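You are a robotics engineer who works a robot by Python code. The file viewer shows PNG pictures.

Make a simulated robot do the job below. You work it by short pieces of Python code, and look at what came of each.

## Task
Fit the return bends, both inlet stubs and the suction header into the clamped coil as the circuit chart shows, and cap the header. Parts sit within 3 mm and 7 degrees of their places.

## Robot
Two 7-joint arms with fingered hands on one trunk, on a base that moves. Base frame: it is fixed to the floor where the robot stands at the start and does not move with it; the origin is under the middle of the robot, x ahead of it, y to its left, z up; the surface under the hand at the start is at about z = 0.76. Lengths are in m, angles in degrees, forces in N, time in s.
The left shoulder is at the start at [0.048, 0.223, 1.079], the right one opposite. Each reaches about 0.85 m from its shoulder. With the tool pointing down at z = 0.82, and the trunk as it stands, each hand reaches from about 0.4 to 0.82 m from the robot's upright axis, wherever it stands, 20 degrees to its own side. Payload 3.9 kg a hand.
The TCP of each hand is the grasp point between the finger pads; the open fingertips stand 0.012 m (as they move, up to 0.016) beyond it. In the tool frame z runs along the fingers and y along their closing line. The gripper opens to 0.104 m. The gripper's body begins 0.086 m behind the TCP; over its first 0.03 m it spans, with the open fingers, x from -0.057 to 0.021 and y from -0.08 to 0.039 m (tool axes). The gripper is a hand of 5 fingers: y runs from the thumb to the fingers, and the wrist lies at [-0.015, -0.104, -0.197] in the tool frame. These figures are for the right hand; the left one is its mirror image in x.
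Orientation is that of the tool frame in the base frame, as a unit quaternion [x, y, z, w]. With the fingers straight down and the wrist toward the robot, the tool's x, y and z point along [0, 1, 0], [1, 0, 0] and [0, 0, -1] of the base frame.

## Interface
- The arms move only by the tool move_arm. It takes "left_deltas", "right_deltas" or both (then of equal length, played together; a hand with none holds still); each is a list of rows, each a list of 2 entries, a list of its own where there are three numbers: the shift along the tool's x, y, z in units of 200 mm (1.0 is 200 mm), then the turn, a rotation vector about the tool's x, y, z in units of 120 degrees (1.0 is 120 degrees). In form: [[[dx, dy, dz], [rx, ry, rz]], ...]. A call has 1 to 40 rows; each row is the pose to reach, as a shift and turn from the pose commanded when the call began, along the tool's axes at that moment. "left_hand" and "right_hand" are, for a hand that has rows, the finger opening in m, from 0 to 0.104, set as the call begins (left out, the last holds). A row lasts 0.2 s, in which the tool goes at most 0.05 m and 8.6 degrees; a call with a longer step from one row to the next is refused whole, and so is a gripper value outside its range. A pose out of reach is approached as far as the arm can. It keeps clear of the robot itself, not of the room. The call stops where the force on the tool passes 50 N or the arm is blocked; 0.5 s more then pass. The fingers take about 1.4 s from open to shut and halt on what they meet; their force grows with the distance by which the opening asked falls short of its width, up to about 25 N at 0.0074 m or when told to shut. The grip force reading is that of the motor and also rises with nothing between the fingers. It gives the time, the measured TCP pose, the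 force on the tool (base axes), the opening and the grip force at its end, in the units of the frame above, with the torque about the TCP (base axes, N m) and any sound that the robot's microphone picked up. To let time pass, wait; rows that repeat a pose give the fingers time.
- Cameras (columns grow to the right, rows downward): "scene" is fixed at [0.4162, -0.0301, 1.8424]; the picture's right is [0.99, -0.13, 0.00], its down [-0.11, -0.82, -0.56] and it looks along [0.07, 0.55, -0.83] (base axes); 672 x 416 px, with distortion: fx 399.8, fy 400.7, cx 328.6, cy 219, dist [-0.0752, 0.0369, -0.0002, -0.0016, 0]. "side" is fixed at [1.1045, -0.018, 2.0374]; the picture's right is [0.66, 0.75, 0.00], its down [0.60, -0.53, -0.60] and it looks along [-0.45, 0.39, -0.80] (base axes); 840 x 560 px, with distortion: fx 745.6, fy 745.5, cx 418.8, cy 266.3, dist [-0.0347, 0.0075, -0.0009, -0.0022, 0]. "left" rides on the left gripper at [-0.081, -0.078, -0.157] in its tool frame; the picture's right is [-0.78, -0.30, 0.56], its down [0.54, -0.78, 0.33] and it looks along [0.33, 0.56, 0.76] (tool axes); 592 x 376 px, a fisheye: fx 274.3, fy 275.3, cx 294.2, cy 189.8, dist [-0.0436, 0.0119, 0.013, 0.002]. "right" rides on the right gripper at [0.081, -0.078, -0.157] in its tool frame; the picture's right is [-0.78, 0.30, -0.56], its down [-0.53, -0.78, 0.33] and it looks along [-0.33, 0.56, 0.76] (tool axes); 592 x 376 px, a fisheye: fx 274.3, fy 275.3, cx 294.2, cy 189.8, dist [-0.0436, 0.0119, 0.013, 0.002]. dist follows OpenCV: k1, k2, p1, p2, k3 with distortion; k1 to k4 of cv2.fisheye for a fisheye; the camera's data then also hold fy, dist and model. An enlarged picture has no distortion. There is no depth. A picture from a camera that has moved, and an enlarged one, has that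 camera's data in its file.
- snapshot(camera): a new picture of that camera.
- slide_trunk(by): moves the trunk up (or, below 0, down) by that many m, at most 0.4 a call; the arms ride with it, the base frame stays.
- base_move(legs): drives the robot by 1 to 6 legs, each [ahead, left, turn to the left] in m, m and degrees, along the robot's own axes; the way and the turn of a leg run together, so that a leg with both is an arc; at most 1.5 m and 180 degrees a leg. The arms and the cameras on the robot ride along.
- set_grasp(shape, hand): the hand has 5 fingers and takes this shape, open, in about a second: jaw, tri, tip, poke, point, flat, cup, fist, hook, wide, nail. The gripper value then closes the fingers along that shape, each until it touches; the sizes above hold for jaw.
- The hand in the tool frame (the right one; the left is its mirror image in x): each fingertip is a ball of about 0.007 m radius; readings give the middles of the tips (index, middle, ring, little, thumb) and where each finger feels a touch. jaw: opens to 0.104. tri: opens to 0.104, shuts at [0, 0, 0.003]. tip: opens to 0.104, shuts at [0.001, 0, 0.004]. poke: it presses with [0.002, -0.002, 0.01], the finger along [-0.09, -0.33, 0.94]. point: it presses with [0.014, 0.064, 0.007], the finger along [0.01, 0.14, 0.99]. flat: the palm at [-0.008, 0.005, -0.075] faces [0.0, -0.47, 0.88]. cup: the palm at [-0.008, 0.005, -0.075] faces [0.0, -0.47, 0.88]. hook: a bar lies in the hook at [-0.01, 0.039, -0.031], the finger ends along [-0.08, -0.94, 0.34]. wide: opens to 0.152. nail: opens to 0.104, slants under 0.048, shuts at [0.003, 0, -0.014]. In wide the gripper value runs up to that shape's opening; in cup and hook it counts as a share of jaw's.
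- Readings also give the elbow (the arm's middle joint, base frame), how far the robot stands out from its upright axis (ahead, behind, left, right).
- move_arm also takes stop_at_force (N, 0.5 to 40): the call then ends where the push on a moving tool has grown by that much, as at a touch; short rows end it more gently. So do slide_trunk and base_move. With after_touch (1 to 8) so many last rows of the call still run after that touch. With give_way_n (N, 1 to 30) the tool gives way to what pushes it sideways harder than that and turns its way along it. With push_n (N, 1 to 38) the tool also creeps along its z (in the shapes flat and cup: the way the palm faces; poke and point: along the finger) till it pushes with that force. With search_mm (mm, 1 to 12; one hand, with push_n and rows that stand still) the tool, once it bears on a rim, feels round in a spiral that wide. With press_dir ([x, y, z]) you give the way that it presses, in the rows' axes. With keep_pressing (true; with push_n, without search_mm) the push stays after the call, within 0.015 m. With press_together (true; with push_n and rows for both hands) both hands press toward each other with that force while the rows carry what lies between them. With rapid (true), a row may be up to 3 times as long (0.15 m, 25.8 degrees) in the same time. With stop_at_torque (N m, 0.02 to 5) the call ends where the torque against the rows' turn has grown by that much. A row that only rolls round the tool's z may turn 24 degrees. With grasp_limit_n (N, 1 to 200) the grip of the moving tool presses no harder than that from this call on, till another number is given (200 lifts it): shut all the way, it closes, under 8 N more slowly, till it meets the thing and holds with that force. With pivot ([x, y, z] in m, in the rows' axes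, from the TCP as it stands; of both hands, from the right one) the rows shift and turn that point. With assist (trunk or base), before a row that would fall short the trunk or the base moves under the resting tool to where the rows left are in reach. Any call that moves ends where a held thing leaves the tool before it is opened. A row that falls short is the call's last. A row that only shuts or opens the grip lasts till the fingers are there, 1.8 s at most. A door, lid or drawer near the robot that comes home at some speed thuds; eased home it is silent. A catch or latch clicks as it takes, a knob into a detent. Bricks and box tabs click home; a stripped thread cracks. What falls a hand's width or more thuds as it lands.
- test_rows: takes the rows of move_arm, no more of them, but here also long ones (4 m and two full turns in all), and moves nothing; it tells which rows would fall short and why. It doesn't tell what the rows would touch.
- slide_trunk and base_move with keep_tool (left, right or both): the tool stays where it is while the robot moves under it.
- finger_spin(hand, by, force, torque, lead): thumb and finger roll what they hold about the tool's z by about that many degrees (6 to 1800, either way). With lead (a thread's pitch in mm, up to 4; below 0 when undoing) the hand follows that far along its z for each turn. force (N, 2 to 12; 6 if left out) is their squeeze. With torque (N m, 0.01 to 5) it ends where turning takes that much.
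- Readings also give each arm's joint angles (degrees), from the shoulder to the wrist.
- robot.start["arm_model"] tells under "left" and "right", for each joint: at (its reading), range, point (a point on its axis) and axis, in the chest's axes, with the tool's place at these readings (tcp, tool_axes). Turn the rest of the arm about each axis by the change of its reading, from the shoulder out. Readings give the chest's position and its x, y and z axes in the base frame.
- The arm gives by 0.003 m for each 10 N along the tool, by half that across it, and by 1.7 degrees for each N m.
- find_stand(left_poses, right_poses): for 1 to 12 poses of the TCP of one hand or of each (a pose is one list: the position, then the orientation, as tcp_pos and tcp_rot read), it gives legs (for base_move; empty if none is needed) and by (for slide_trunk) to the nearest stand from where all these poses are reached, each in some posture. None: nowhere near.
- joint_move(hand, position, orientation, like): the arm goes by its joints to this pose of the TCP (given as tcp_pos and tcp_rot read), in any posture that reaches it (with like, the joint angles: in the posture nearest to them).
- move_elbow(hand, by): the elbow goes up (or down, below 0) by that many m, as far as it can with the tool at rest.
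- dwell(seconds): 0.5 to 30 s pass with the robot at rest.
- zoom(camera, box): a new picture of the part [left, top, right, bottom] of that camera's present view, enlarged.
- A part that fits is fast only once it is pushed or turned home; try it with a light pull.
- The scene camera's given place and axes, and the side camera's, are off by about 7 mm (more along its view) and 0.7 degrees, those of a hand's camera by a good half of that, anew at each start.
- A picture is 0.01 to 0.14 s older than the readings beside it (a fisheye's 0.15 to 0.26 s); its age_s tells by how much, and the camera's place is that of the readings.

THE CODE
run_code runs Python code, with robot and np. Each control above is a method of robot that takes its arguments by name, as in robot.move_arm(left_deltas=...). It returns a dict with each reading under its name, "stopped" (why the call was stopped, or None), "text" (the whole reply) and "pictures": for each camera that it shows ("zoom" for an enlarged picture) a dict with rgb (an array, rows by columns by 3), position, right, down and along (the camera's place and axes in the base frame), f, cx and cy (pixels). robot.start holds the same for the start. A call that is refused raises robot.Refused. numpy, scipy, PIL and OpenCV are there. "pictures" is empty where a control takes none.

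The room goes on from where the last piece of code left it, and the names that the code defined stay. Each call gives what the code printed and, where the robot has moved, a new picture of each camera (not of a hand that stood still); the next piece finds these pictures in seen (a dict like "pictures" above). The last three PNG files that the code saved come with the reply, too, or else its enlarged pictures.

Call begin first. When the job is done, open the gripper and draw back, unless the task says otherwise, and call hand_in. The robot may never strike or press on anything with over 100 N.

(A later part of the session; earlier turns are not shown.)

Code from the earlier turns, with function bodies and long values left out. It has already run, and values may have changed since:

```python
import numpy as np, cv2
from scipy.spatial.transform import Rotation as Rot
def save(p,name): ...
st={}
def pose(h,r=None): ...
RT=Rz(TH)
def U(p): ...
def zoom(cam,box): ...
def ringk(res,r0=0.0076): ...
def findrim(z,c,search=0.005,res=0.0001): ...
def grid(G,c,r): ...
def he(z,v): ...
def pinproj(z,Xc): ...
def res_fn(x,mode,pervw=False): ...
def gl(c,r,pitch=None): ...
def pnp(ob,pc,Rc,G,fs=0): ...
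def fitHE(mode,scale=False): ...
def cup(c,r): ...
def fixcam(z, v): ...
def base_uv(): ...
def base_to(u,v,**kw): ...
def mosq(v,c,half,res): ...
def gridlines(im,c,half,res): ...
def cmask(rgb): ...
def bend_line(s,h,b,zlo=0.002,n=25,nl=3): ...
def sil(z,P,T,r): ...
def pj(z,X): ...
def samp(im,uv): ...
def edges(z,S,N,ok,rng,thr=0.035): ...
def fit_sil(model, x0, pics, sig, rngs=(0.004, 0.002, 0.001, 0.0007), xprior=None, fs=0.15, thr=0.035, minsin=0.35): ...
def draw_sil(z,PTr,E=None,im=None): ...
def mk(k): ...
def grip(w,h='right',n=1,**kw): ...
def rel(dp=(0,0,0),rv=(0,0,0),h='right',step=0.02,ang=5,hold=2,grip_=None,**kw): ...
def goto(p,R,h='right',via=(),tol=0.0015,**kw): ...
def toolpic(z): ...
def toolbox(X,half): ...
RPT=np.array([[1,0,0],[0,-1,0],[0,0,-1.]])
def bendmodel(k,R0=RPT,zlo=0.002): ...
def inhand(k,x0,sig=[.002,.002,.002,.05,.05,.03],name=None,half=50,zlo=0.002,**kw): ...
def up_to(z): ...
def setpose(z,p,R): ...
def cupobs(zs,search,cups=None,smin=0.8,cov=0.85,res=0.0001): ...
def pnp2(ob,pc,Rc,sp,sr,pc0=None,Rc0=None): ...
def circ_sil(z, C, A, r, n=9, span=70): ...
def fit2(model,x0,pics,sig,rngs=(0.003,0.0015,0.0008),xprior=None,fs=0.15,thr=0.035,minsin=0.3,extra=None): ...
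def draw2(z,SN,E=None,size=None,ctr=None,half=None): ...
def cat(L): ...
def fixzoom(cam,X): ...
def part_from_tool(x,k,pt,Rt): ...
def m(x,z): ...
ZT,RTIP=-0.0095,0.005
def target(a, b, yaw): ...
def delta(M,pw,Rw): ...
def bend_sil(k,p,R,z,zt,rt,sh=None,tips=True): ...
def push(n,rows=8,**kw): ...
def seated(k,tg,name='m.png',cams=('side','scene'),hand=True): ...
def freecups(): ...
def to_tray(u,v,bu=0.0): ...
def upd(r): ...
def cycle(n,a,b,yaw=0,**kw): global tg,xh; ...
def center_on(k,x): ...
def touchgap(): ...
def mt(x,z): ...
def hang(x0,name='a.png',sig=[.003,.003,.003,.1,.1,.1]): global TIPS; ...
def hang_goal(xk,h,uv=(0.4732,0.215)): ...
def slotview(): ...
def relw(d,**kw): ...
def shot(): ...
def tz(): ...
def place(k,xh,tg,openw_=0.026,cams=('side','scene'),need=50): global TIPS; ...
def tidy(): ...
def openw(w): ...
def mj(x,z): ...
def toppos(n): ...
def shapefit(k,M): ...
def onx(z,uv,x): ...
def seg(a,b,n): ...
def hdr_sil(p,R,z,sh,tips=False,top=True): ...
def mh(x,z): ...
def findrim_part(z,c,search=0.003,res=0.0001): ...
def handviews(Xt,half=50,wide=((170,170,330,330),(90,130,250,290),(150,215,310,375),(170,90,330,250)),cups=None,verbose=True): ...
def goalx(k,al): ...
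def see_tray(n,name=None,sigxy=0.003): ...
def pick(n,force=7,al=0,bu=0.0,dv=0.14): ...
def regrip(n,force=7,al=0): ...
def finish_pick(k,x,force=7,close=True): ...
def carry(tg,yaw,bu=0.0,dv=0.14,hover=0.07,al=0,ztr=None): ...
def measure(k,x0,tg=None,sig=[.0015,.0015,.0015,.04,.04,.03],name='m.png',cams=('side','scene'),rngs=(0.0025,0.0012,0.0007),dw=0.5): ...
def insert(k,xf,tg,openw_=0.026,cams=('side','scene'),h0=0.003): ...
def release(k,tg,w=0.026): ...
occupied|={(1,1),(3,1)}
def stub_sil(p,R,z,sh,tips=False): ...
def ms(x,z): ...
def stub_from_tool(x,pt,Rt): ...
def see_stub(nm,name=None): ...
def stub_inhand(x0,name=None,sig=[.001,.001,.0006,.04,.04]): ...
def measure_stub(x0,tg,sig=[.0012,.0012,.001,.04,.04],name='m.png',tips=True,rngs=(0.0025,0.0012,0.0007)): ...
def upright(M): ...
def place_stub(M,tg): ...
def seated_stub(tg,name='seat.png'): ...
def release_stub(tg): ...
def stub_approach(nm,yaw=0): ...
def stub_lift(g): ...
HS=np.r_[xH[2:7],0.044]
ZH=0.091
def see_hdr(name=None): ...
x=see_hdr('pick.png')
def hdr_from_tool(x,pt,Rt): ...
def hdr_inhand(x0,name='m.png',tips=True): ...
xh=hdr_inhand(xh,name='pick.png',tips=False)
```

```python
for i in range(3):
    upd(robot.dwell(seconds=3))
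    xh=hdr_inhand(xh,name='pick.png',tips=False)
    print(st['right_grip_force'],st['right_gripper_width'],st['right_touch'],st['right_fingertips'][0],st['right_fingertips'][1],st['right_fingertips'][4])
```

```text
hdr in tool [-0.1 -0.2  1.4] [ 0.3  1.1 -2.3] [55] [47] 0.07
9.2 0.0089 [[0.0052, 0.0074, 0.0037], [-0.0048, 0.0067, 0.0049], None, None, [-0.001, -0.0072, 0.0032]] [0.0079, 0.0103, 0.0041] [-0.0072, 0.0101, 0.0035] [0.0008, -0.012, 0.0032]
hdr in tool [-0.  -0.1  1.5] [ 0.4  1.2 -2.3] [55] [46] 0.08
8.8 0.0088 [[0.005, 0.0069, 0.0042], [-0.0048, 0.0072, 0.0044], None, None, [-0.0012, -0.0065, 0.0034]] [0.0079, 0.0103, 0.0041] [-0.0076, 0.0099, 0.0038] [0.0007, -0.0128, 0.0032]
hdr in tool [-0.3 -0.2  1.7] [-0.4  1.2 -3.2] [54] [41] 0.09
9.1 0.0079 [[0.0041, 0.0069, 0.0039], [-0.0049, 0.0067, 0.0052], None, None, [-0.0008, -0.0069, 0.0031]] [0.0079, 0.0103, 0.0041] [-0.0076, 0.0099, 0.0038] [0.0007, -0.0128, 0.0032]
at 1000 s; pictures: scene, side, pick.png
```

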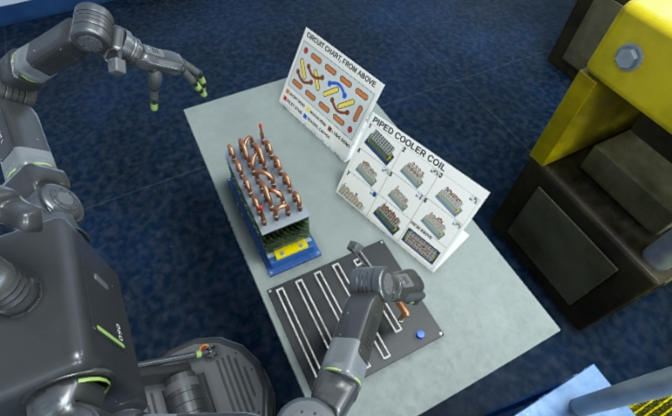

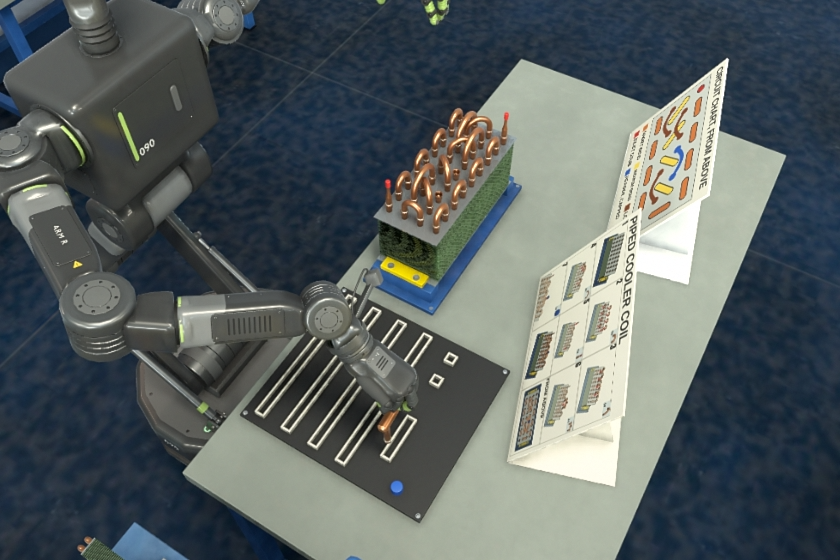

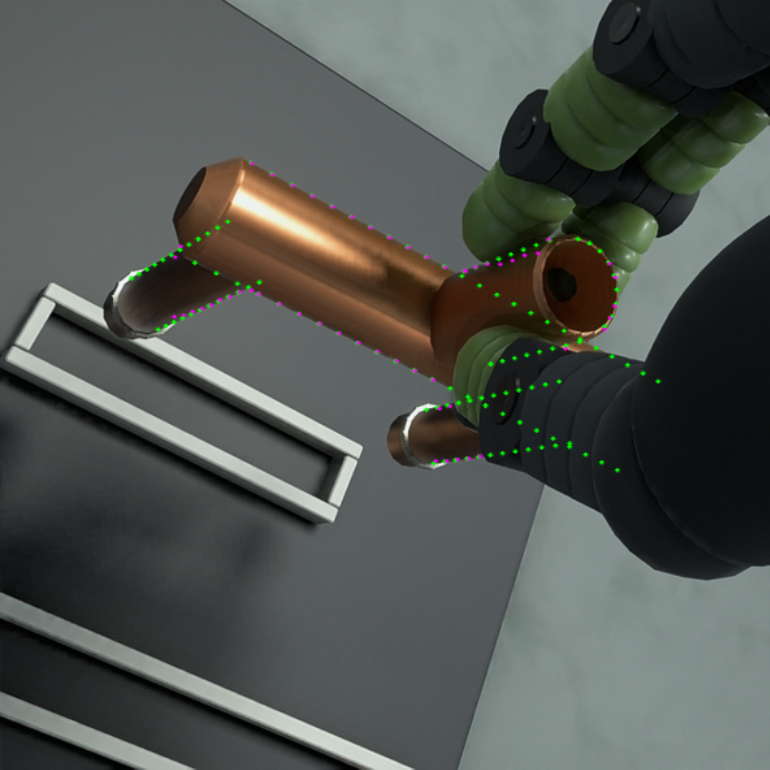

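```python
tgH=target((4,1),(6,1),0)
print(U(tgH[0]))
def measure_hdr(x0,tg,sig=[.0008,.0008,.0006,.03,.03,.03],name='m.png',rngs=(0.003,0.0015,0.0008),tips=False):
    upd(robot.dwell(seconds=0.6)); x0=np.array(x0)
    zr,pt,Rt=handviews(x0[:3]+[0,0,0.05],half=75)
    pp,Rp=hdr_from_tool(x0,pt,Rt)
    pics=[zr]+[fixzoom(c,pp+[0,0,0.035]) for c in('side','scene')]
    def m(x,z): return hdr_sil(*hdr_from_tool(x,pt,Rt),z,HS,tips=tips)
    x,info=fit2(m,x0,pics,sig,rngs=rngs); pp,Rp=hdr_from_tool(x,pt,Rt)
    es=[RT.T@(pp+Rp@[sg*0.035,0,ZT]-(tg[0]+tg[1][:,0]*sg*0.035)) for sg in(1,-1)]
    rv=np.degrees(RT.T@Rot.from_matrix(Rp@tg[1].T).as_rotvec())
    print('hdr in tool',np.round(x[:3]*1000,1),np.round(np.degrees(x[3:]),1),info['n'],info['inl'],round(info['med'],2),'| tips uvz',np.round(np.array(es)*1000,1).tolist(),'rot uvz',np.round(rv,1))
    if name: save(np.hstack([draw2(z,m(x,z),E,520,pp+[0,0,0.04],0.07) for z,E in zip(pics,info['E'])]),name)
    return dict(x=x,pp=pp,Rp=Rp,pt=pt,Rt=Rt,info=info,es=np.array(es),rv=rv,pics=pics)
tidy()
carry(tgH,0,hover=0.18,ztr=1.18)
print(st['right_grip_force'],st['right_touch'])
xh=hdr_inhand(xh,name=None,tips=False)
M=measure_hdr(xh,tgH)
```

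```text
[0.5671 0.5435 0.9624]
base (array([0.003 , 0.6749]), 18.3) None
5.9 [[0.0045, 0.0063, 0.0034], [-0.0059, 0.0064, 0.0031], None, None, [-0.0013, -0.0072, 0.0026]]
hdr in tool [-0.1  0.   1.7] [-0.9  0.8 -2.3] [39] [31] 0.03
pnp n 8 39 res 0.06 0.4 tcp-reading [ 0.1 -1.  -0.7] [ 0.06 -0.02  0.07]
hdr in tool [-0.4  0.4  2.5] [-1.2  0.5 -2.2] [38, 36, 50] [29, 24, 23] 0.18 | tips uvz [[1.4, -1.5, 75.7], [4.7, -1.5, 75.1]] rot uvz [ 0.5 -1.   2.6]
at 1008 s; pictures: scene, right, left, side, m.png
```

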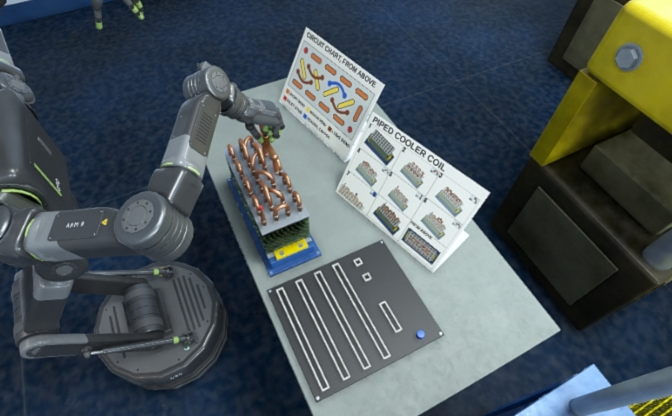

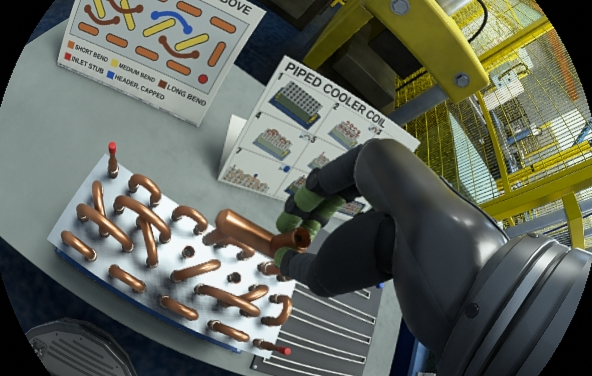

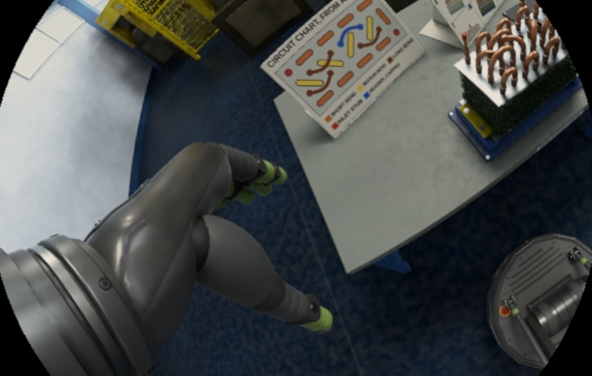

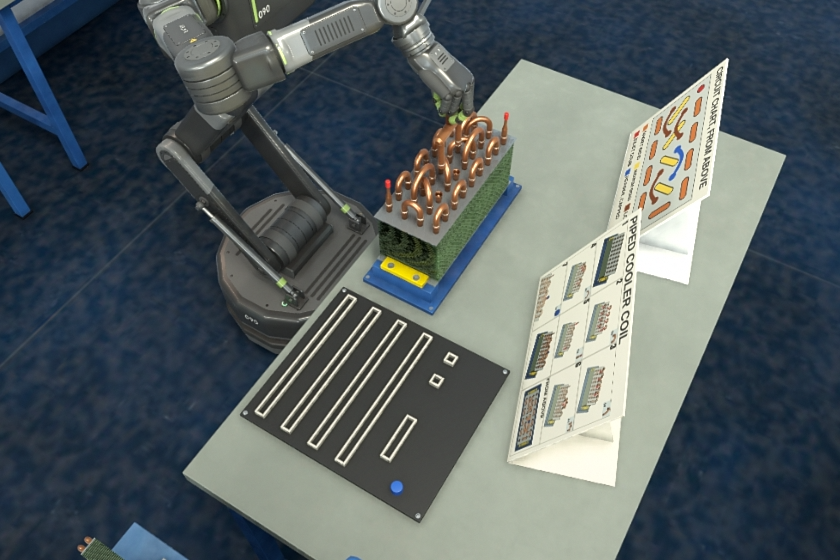

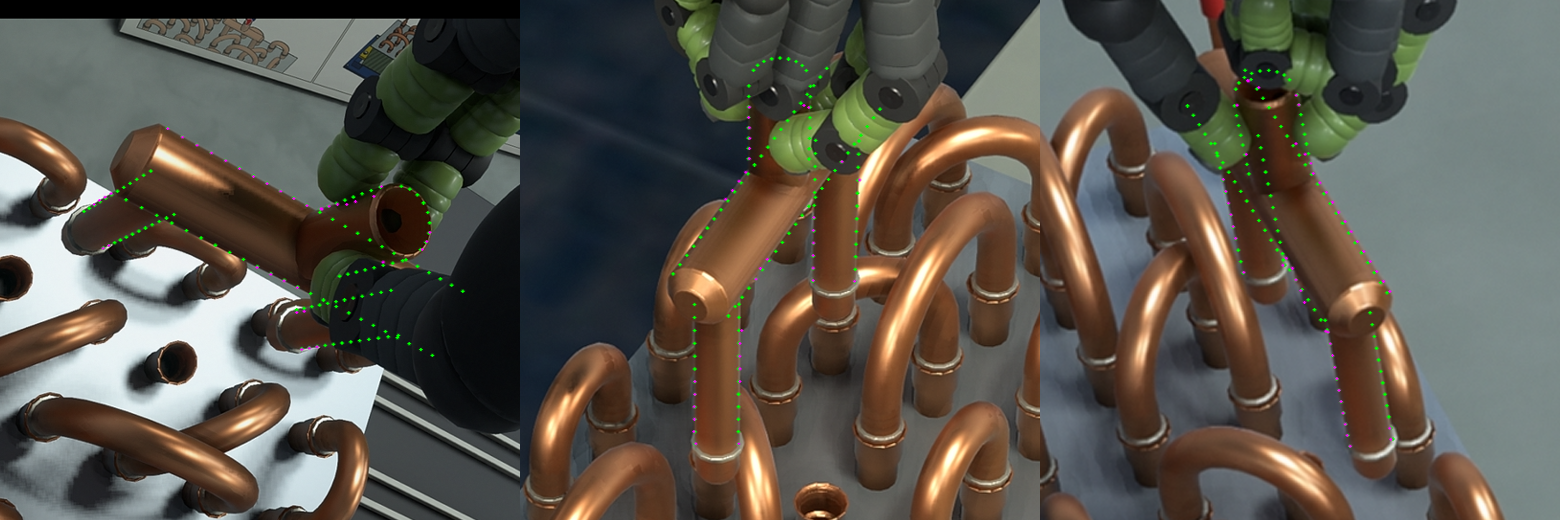

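```python
dp,rv=delta(M,tgH[0]+[0,0,-ZT+0.04],tgH[1]); r=rel(dp,rv,step=0.008,ang=1,stop_at_force=3); assert not r['stopped']
M=measure_hdr(M['x'],tgH)
dp,rv=delta(M,tgH[0]+[0,0,-ZT+0.012],tgH[1]); r=rel(dp,rv,step=0.006,ang=1,stop_at_force=3); assert not r['stopped']
M=measure_hdr(M['x'],tgH)
print(st['right_grip_force'],st['right_touch'])
```

```text
pnp n 7 38 res 0.054 0.43 tcp-reading [-0.3 -0.1 -0.8] [ 0.04  0.08 -0.16]
hdr in tool [-0.3  0.   2. ] [-1.4  0.3 -2.2] [46, 31, 33] [37, 24, 17] 0.15 | tips uvz [[0.5, 0.7, 38.8], [-0.0, 0.7, 39.1]] rot uvz [-0.3 -0.5 -0.4]
pnp n 2 36 res 0.062 0.31 tcp-reading [-0.  -0.2 -2.5] [-0.03  0.01 -0.07]
hdr in tool [-0.2 -0.2  1.7] [-1.5  0.6 -2.2] [35, 40, 31] [26, 30, 14] 0.17 | tips uvz [[-0.4, 0.2, 12.3], [-0.3, 0.2, 12.2]] rot uvz [0.1 0.1 0.1]
6.0 [[0.0047, 0.0054, 0.0045], [-0.0067, 0.0065, 0.0044], None, None, [-0.0009, -0.0065, 0.0029]]
at 1013 s; pictures: scene, right, side, m.png
```

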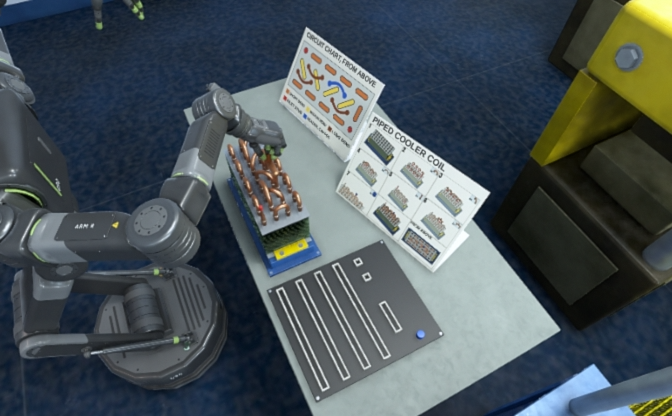

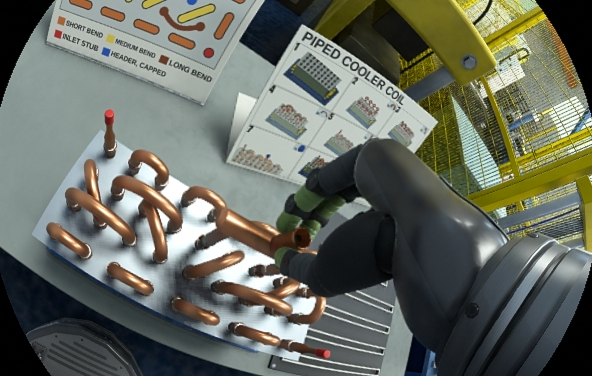

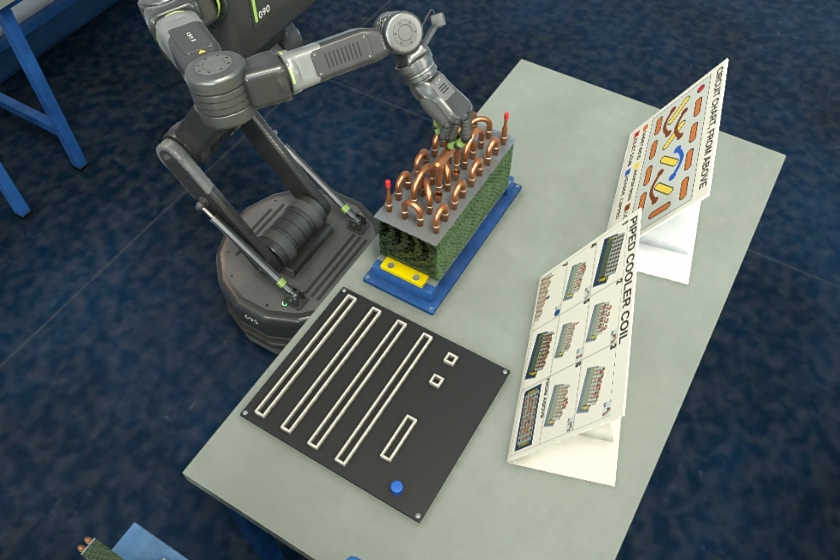

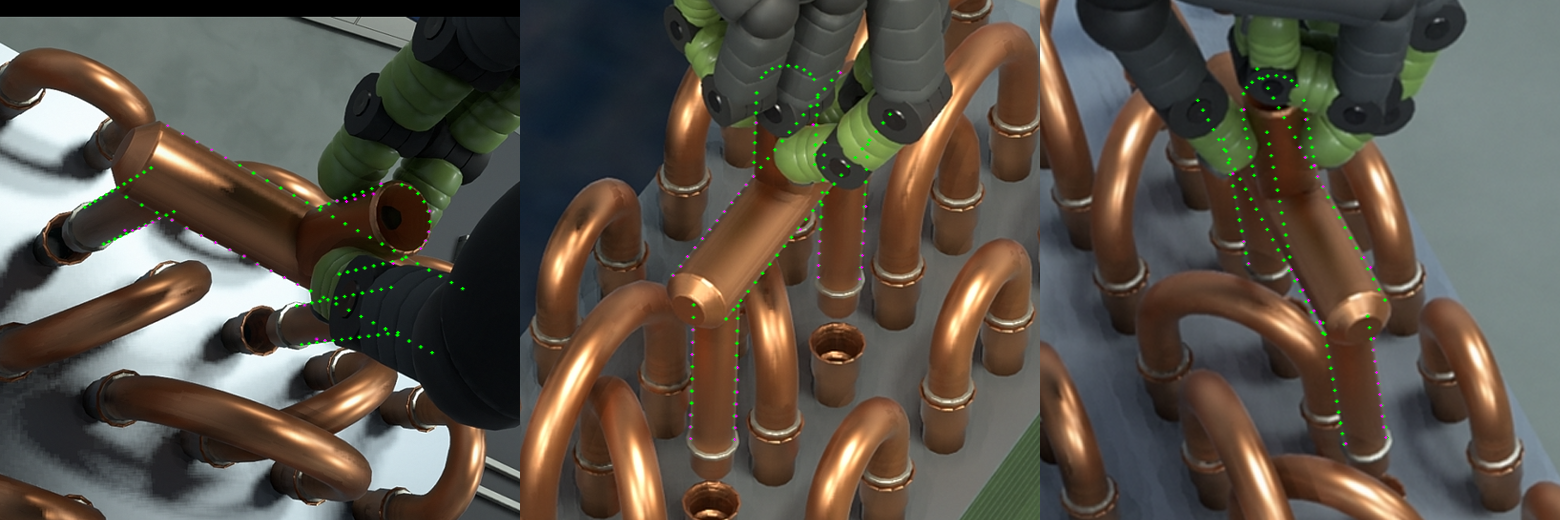

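```python
for i in range(6):
    dp,rv=delta(M,tgH[0]+[0,0,-ZT+0.0035],tgH[1]); r=rel(dp*0.8,rv*0.7,step=0.002,ang=1,stop_at_force=2.5)
    M=measure_hdr(M['x'],tgH,sig=[.0005,.0005,.0004,.02,.02,.02],rngs=(0.002,0.0012,0.0007))
    if np.hypot(M['es'][:,0],M['es'][:,1]).max()<0.0009 and M['es'][:,2].max()<0.006: break
print(st['right_grip_force'],st['right_touch'],st['right_mean force'])
```

```text
pnp n 3 33 res 0.041 0.37 tcp-reading [-1.   0.6 -1.2] [-0.02 -0.03 -0.06]
hdr in tool [-0.5  0.2  1.7] [-0.6  0.8 -5.8] [36, 38, 31] [27, 27, 16] 0.18 | tips uvz [[-2.6, 0.4, 6.9], [1.9, 0.6, 6.3]] rot uvz [0.4 0.9 3.7]
pnp n 3 31 res 0.051 0.31 tcp-reading [ 1.3 -0.3 -1.6] [ 0.05 -0.01 -0.08]
hdr in tool [-0.1  0.5  1.9] [-1.4  1.  -3.9] [33, 44, 20] [24, 33, 9] 0.17 | tips uvz [[2.9, -0.0, 3.5], [1.9, -0.0, 3.0]] rot uvz [ 0.4 -0.6 -0.8]
pnp n 3 31 res 0.056 0.29 tcp-reading [ 0.3 -0.3 -1.5] [-0.02  0.03  0.02]
hdr in tool [-0.   0.5  1.9] [-1.4  1.  -3.9] [32, 45, 20] [22, 32, 10] 0.16 | tips uvz [[1.3, -0.3, 3.2], [0.8, -0.3, 3.3]] rot uvz [-0.1 -0.3 -0.4]
pnp n 3 32 res 0.06 0.27 tcp-reading [ 0.4 -0.5 -1.2] [0.04 0.01 0.02]
hdr in tool [0.1 0.6 1.8] [-1.4  1.1 -4. ] [36, 39, 24] [20, 30, 14] 0.18 | tips uvz [[-1.2, 0.8, 4.3], [-1.5, 0.8, 4.1]] rot uvz [ 0.2  0.2 -0.3]
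pnp n 3 32 res 0.047 0.34 tcp-reading [-0.5 -0.4 -1.7] [ 0.03  0.03 -0.07]
hdr in tool [0.1 0.4 1.8] [-1.5  1.1 -3.8] [37, 42, 21] [20, 37, 11] 0.18 | tips uvz [[-0.1, 0.2, 3.2], [-0.2, 0.2, 3.1]] rot uvz [ 0.   0.1 -0. ]
6.0 [[0.005, 0.0068, 0.0036], [-0.0044, 0.0067, 0.0034], None, None, [-0.0002, -0.0071, 0.0033]] [0.09, 0.07, -0.24]
at 1021 s; pictures: scene, right, side, m.png
```

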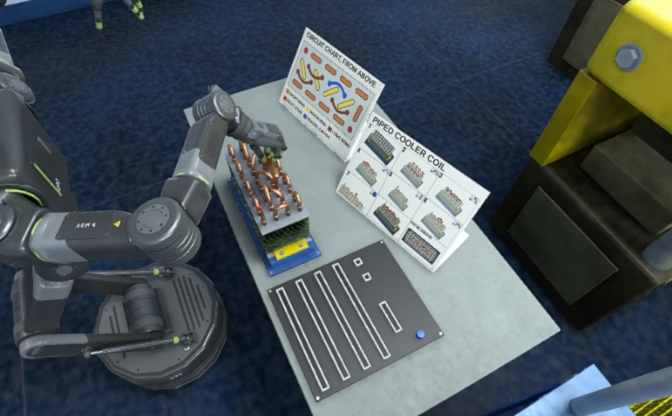

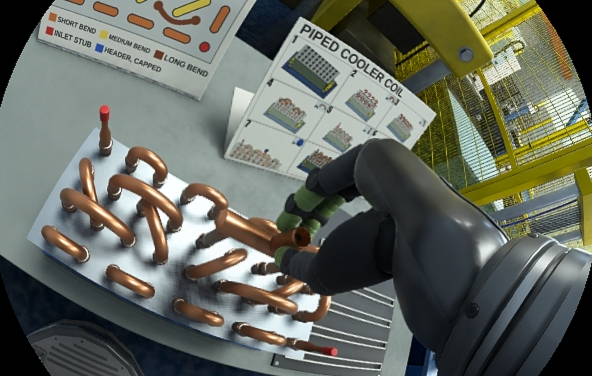

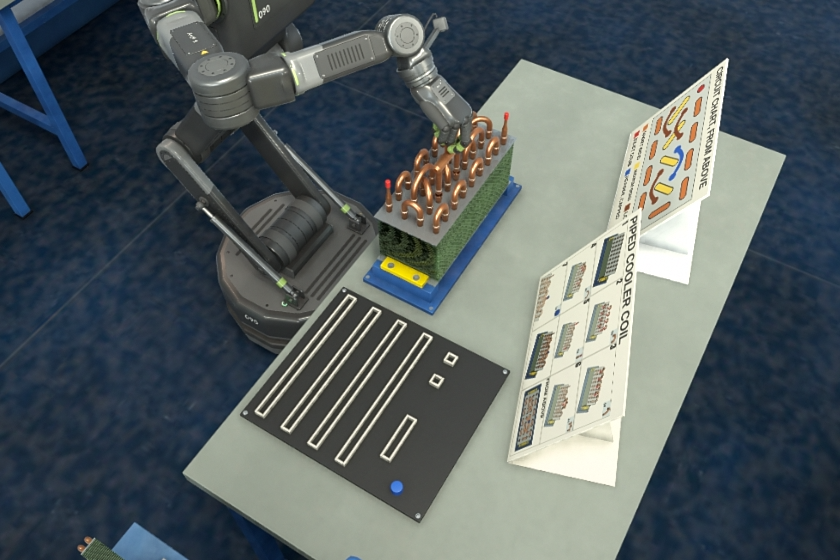

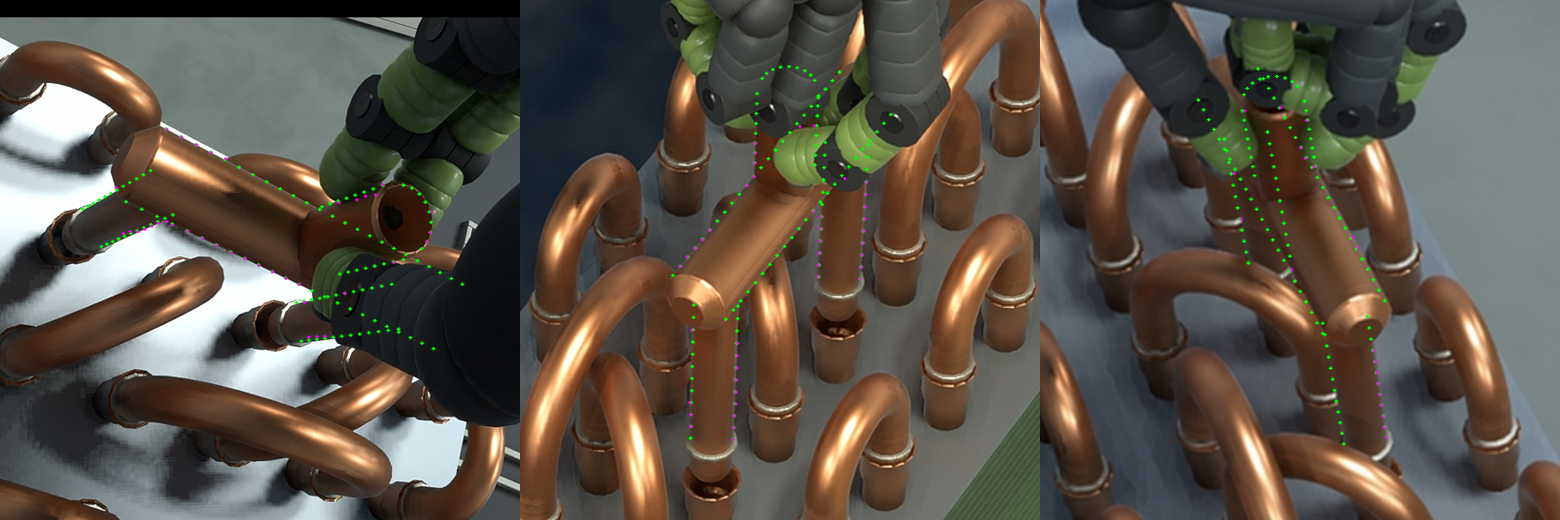

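```python
r=relw([0,0,-(M['es'][:,2].mean()+0.0095+0.002)],step=0.002,stop_at_force=2,hold=0)
M=measure_hdr(M['x'],tgH,name='in.png')
print(st['right_grip_force'],st['right_touch'],st['right_mean force'])
```

```text
pnp n 0 30 res 0.054 0.27 tcp-reading [ 0.1  0.3 -3.1] [0.1  0.11 0.04]
hdr in tool [-0.1  0.7  1.9] [-1.7  1.2 -4. ] [40, 41, 25] [22, 29, 10] 0.27 | tips uvz [[-0.3, 0.5, -10.5], [-0.1, 0.5, -10.7]] rot uvz [ 0.2 -0.1  0.2]
6.2 [[0.0043, 0.0064, 0.0044], [-0.0045, 0.0069, 0.0045], None, None, [-0.0003, -0.0065, 0.0029]] [0.12, -0.08, -0.84]
at 1023 s; pictures: scene, right, side, in.png
```

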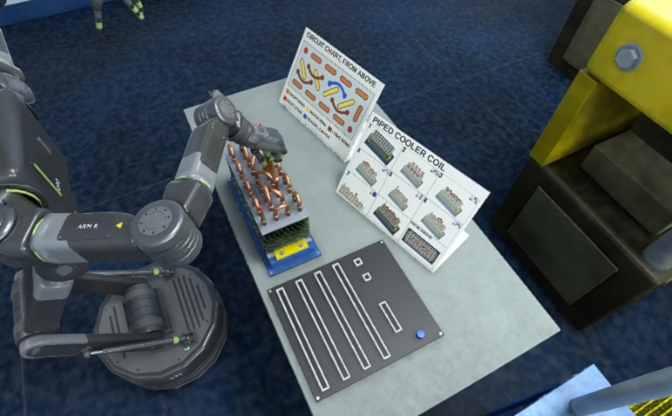

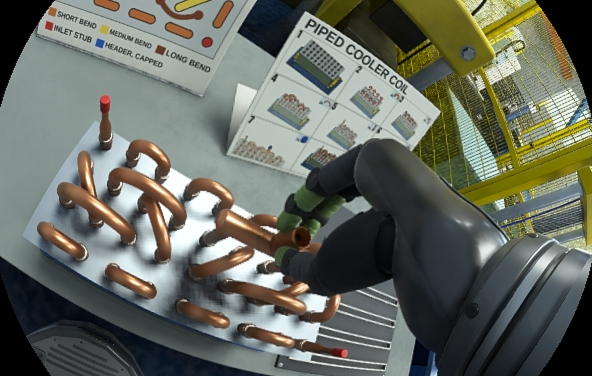

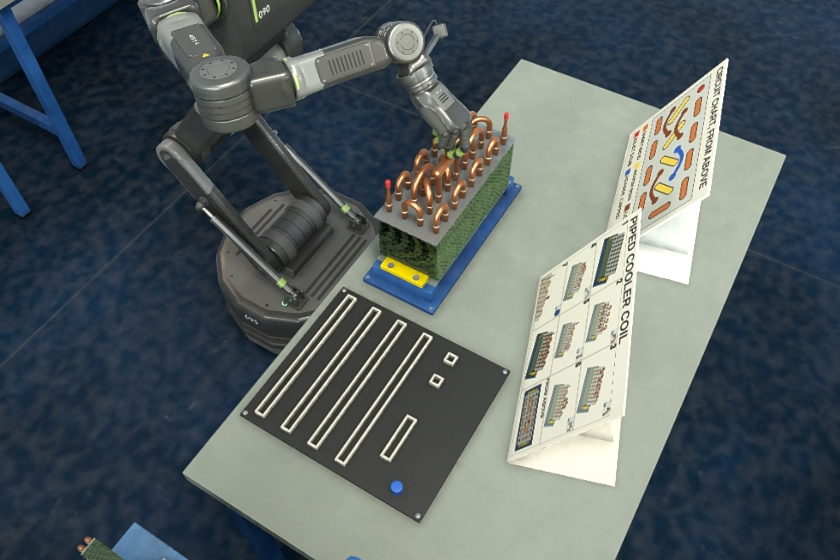

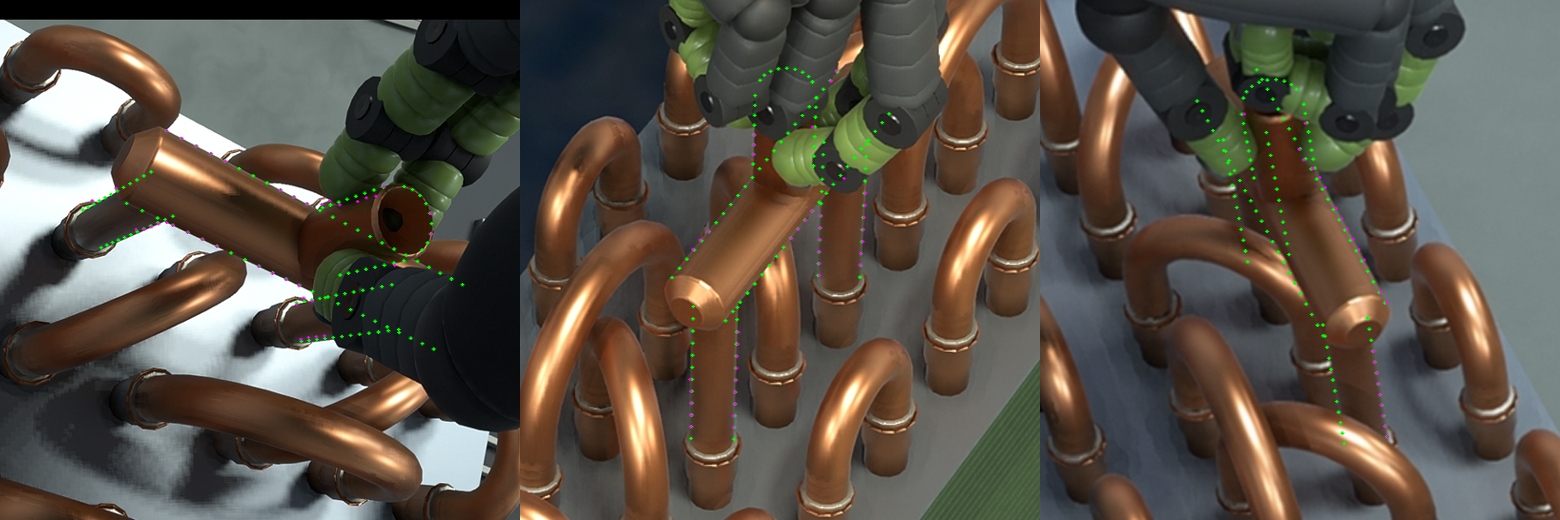

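```python
r=relw([0,0,-0.003],step=0.001,stop_at_force=2,hold=0)
M=measure_hdr(M['x'],tgH,name='in.png')
print(st['right_grip_force'],st['right_touch'],st['right_mean force'])
```

```text
STOP stopped in row 3 (right hand): the force on the tool changed by as much as was asked; the commanded pose now lies on the row's line, as far along as the tool got
pnp n 1 29 res 0.042 0.3 tcp-reading [-0.   0.3 -2.8] [0.06 0.06 0.1 ]
hdr in tool [0.1 0.5 1.9] [-1.5  1.2 -4. ] [39, 40, 24] [22, 23, 10] 0.27 | tips uvz [[-0.4, 0.8, -10.5], [-0.1, 0.8, -10.8]] rot uvz [ 0.2 -0.   0.2]
6.6 [[0.0056, 0.0074, 0.0038], [-0.0054, 0.0069, 0.0049], None, None, [-0.0012, -0.0069, 0.0033]] [0.34, -0.32, 0.24]
at 1025 s; pictures: scene, side, in.png
```

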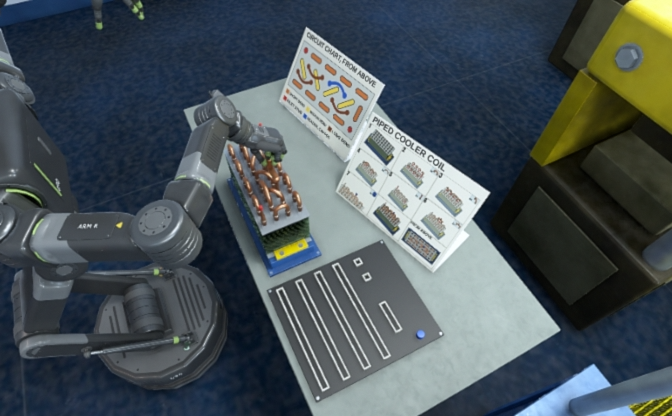

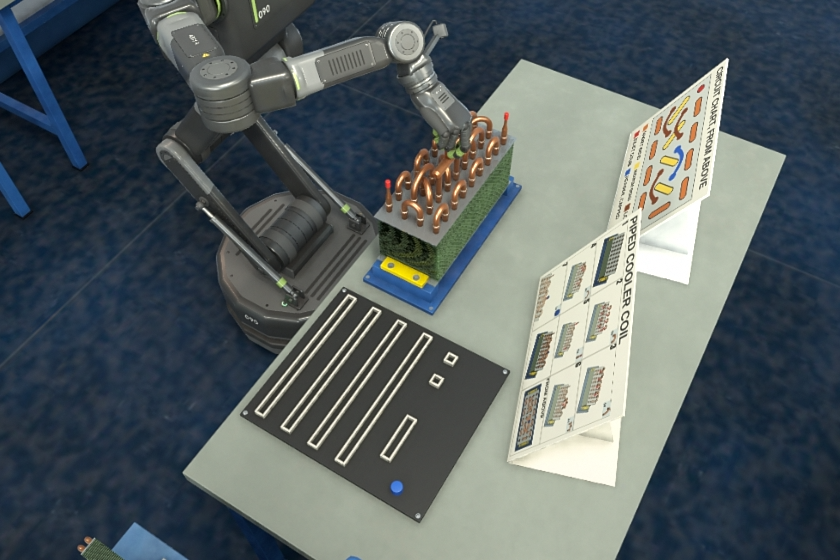

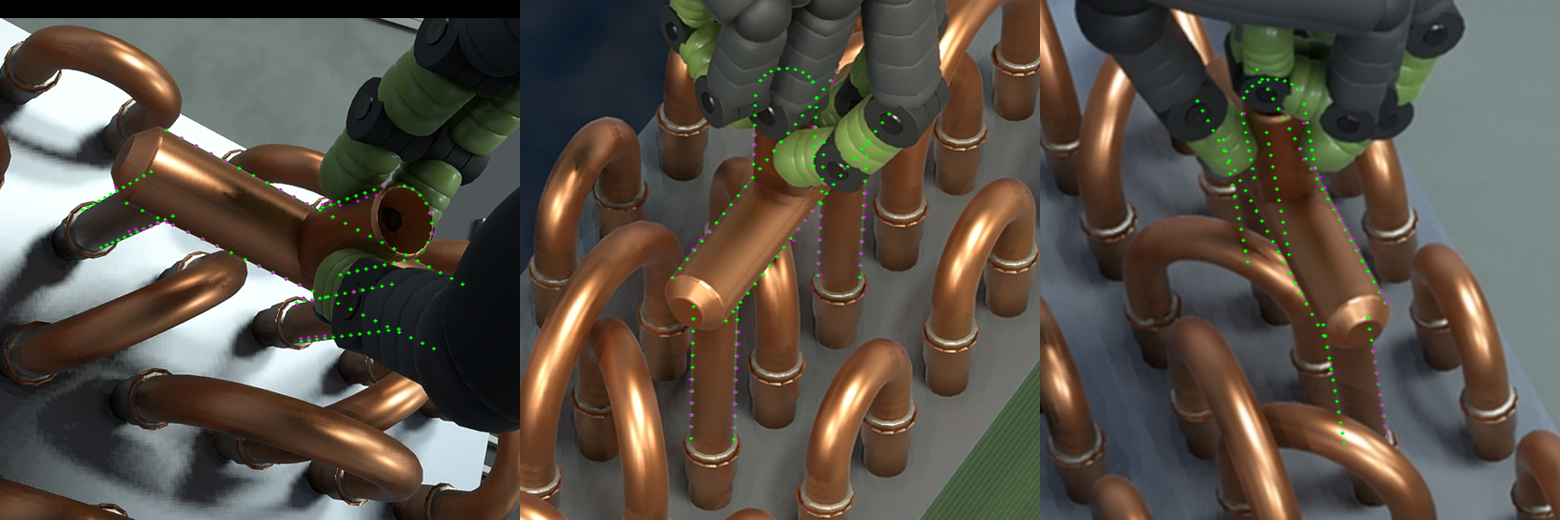

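```python
def seated_hdr(name='seat.png',hand=True):
    pics=[]
    if hand:
        p,R=pose('right')
        zr,pt,Rt=handviews(R.T@(tgH[0]+[0,0,0.055]-p),half=70,verbose=False); pics=[zr]
    pics+=[fixzoom(c,tgH[0]+[0,0,0.05]) for c in('side','scene')]
    def m(y,z): return hdr_sil(tgH[0]+RT@y[:3],RT@Rot.from_rotvec(y[3:]).as_matrix()@RT.T@tgH[1],z,HS)
    y,info=fit2(m,np.zeros(6),pics,[.0007,.0007,.002,.01,.06,.015],rngs=(0.004,0.002,0.001,0.0007))
    print('hdr seated: off uvz',np.round(y[:3]*1000,1),'rot uvz',np.round(np.degrees(y[3:]),1),info['n'],info['inl'],round(info['med'],2))
    if name: save(np.hstack([draw2(z,m(y,z),E,520,tgH[0]+[0,0,0.05],0.065) for z,E in zip(pics,info['E'])]),name)
    return y,pics
grip(0.018); upd(robot.dwell(seconds=0.8)); print(st['right_gripper_width'],st['right_touch'])
openw(0.034); print(st['right_gripper_width'],st['right_touch'])
occupied=list(occupied)+[(4,1),(6,1)] if isinstance(occupied,list) else occupied|{(4,1),(6,1)}
tidy()
y,pics=seated_hdr()
```

```text
0.0183 [None, None, None, None, None]
0.0337 [None, None, None, None, None]
hdr seated: off uvz [-0.3  0.5 -1.2] rot uvz [ 0.1 -0.   0.2] [43, 32, 21] [31, 20, 12] 0.15
at 1028 s; pictures: scene, right, side, seat.png
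```

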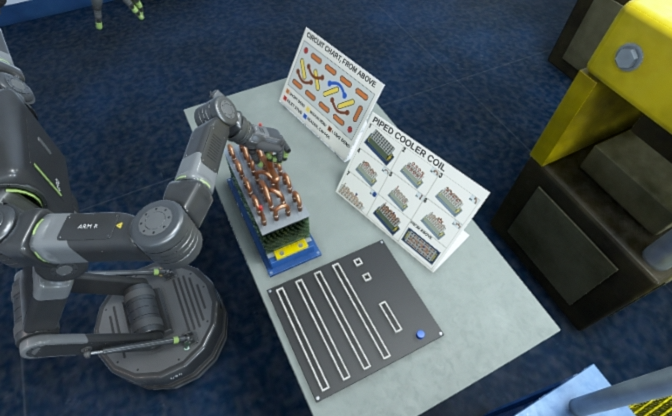

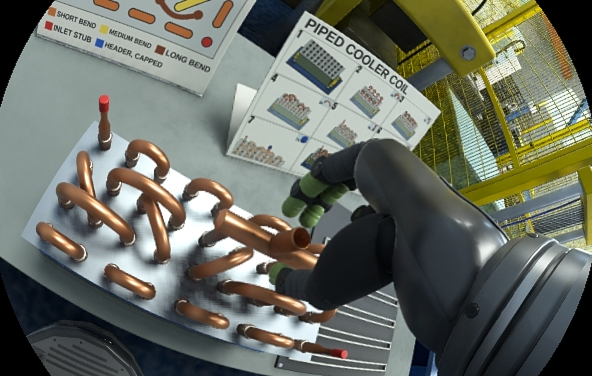

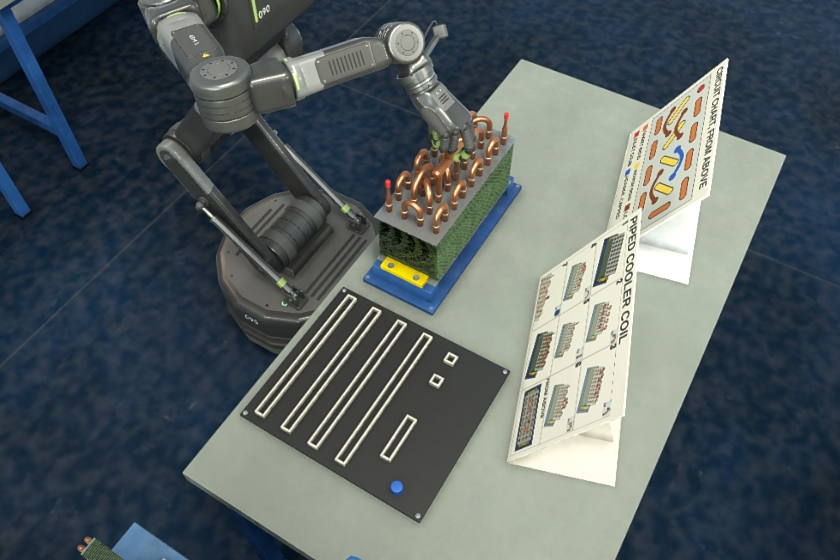

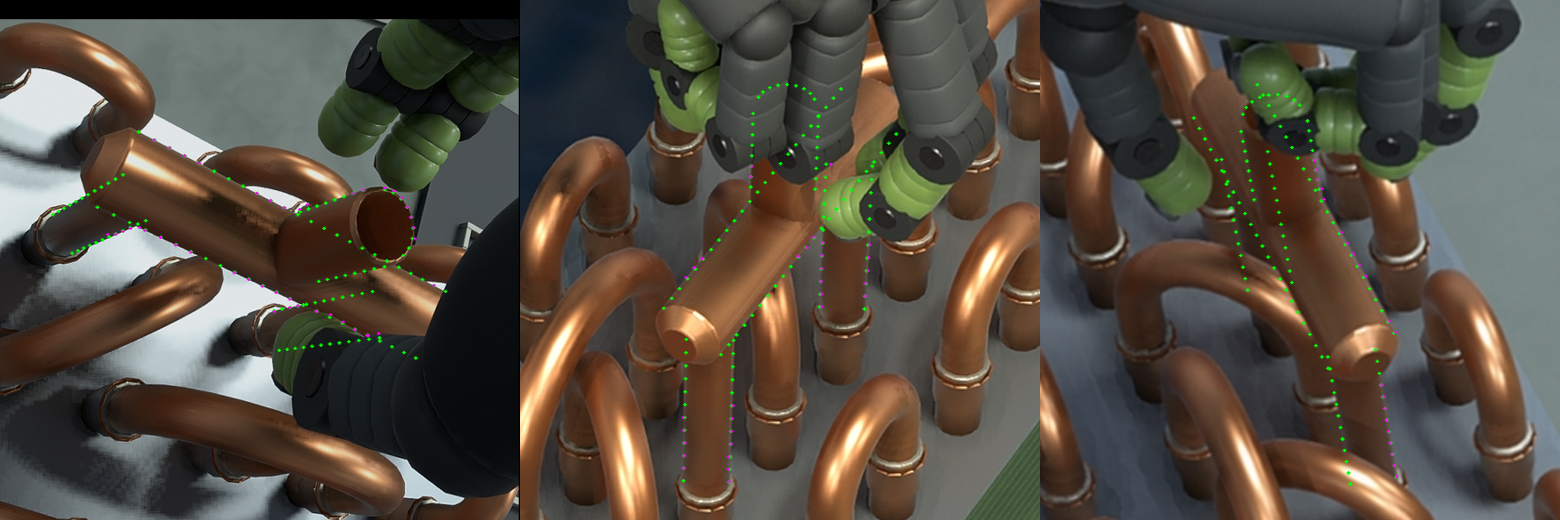

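```python
relw([0,0,0.07],step=0.012); upd(robot.dwell(seconds=1.0))
y,pics=seated_hdr()
print(U(pose('right')[0]))
```

```text
hdr seated: off uvz [-0.1  0.5 -0.7] rot uvz [-0.  -0.2 -0.1] [45, 49, 25] [39, 44, 13] 0.18
[0.5645 0.5432 1.1244]
at 1031 s; pictures: scene, right, side, seat.png
```

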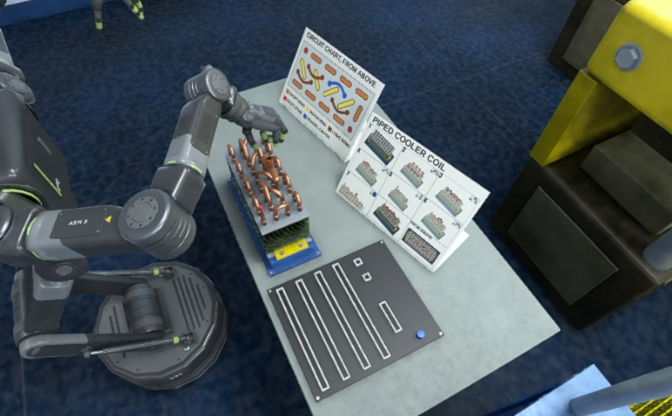

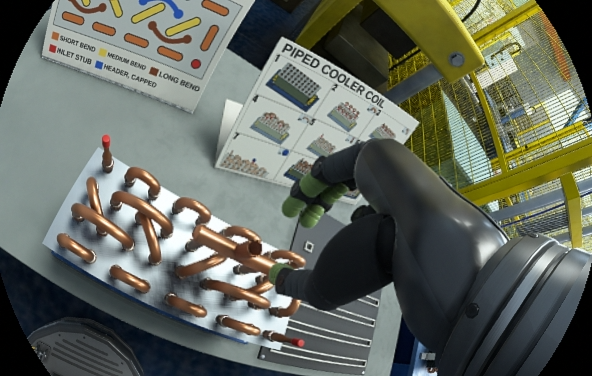

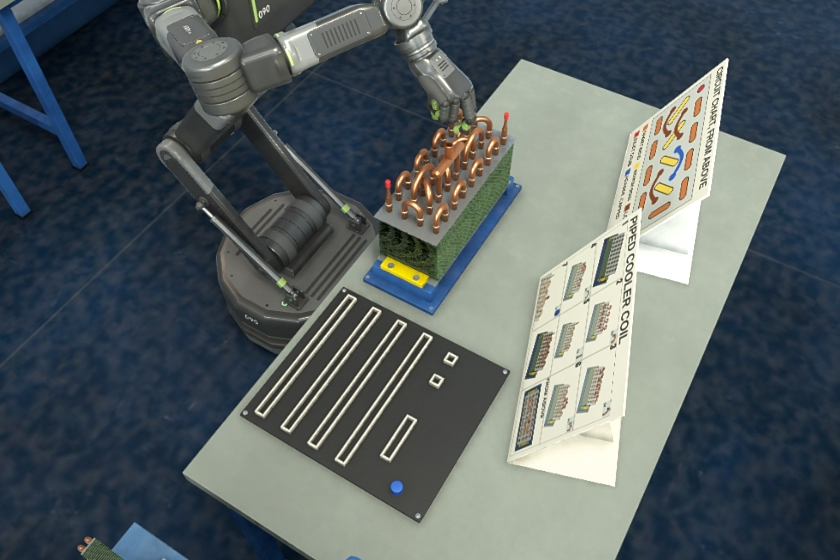

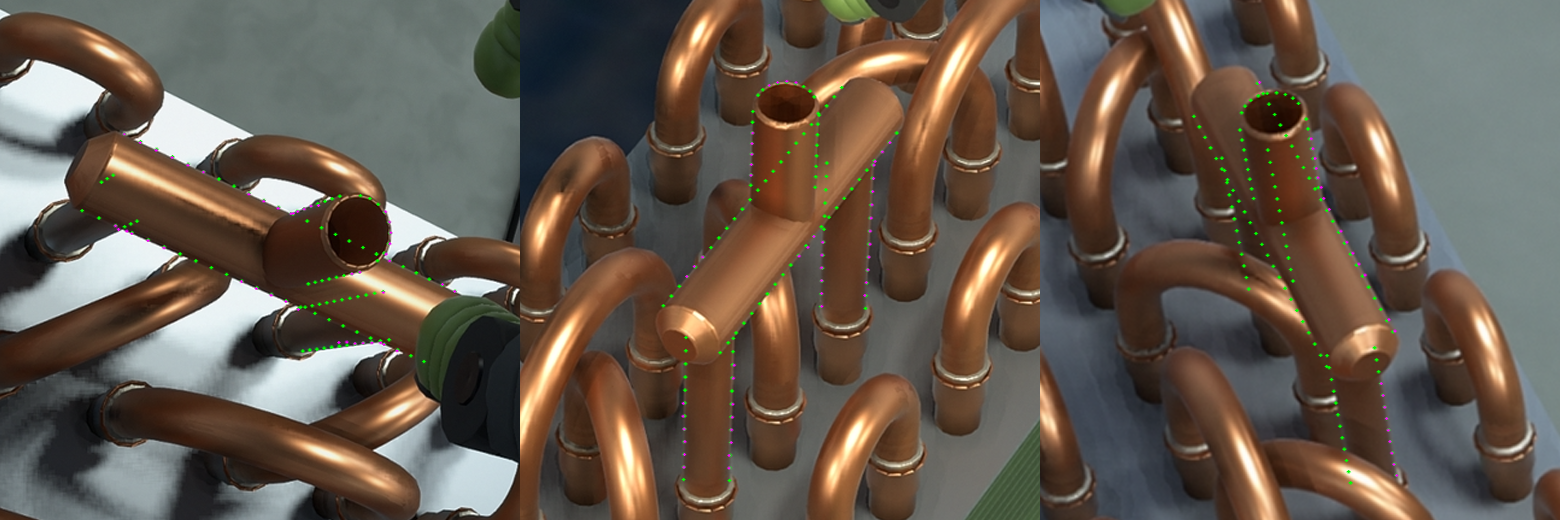

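```python
yH=y.copy(); picsH=pics
NZ=tgH[0]+RT@yH[:3]+RT@Rot.from_rotvec(yH[3:]).as_matrix()@np.array([0,0,HS[4]]); print(U(NZ))
z1=zoom('right',[215,125,305,185]); z2=zoom('scene',[335,170,425,235]); z3=zoom('side',[505,260,600,400])
save(z1['rgb'],'a.png'); save(z2['rgb'],'b.png'); save(np.rot90(z3['rgb']).copy(),'c.png')
```

```text
[0.5666 0.544  1.0649]
at 1031 s; pictures: a.png, b.png, c.png
```

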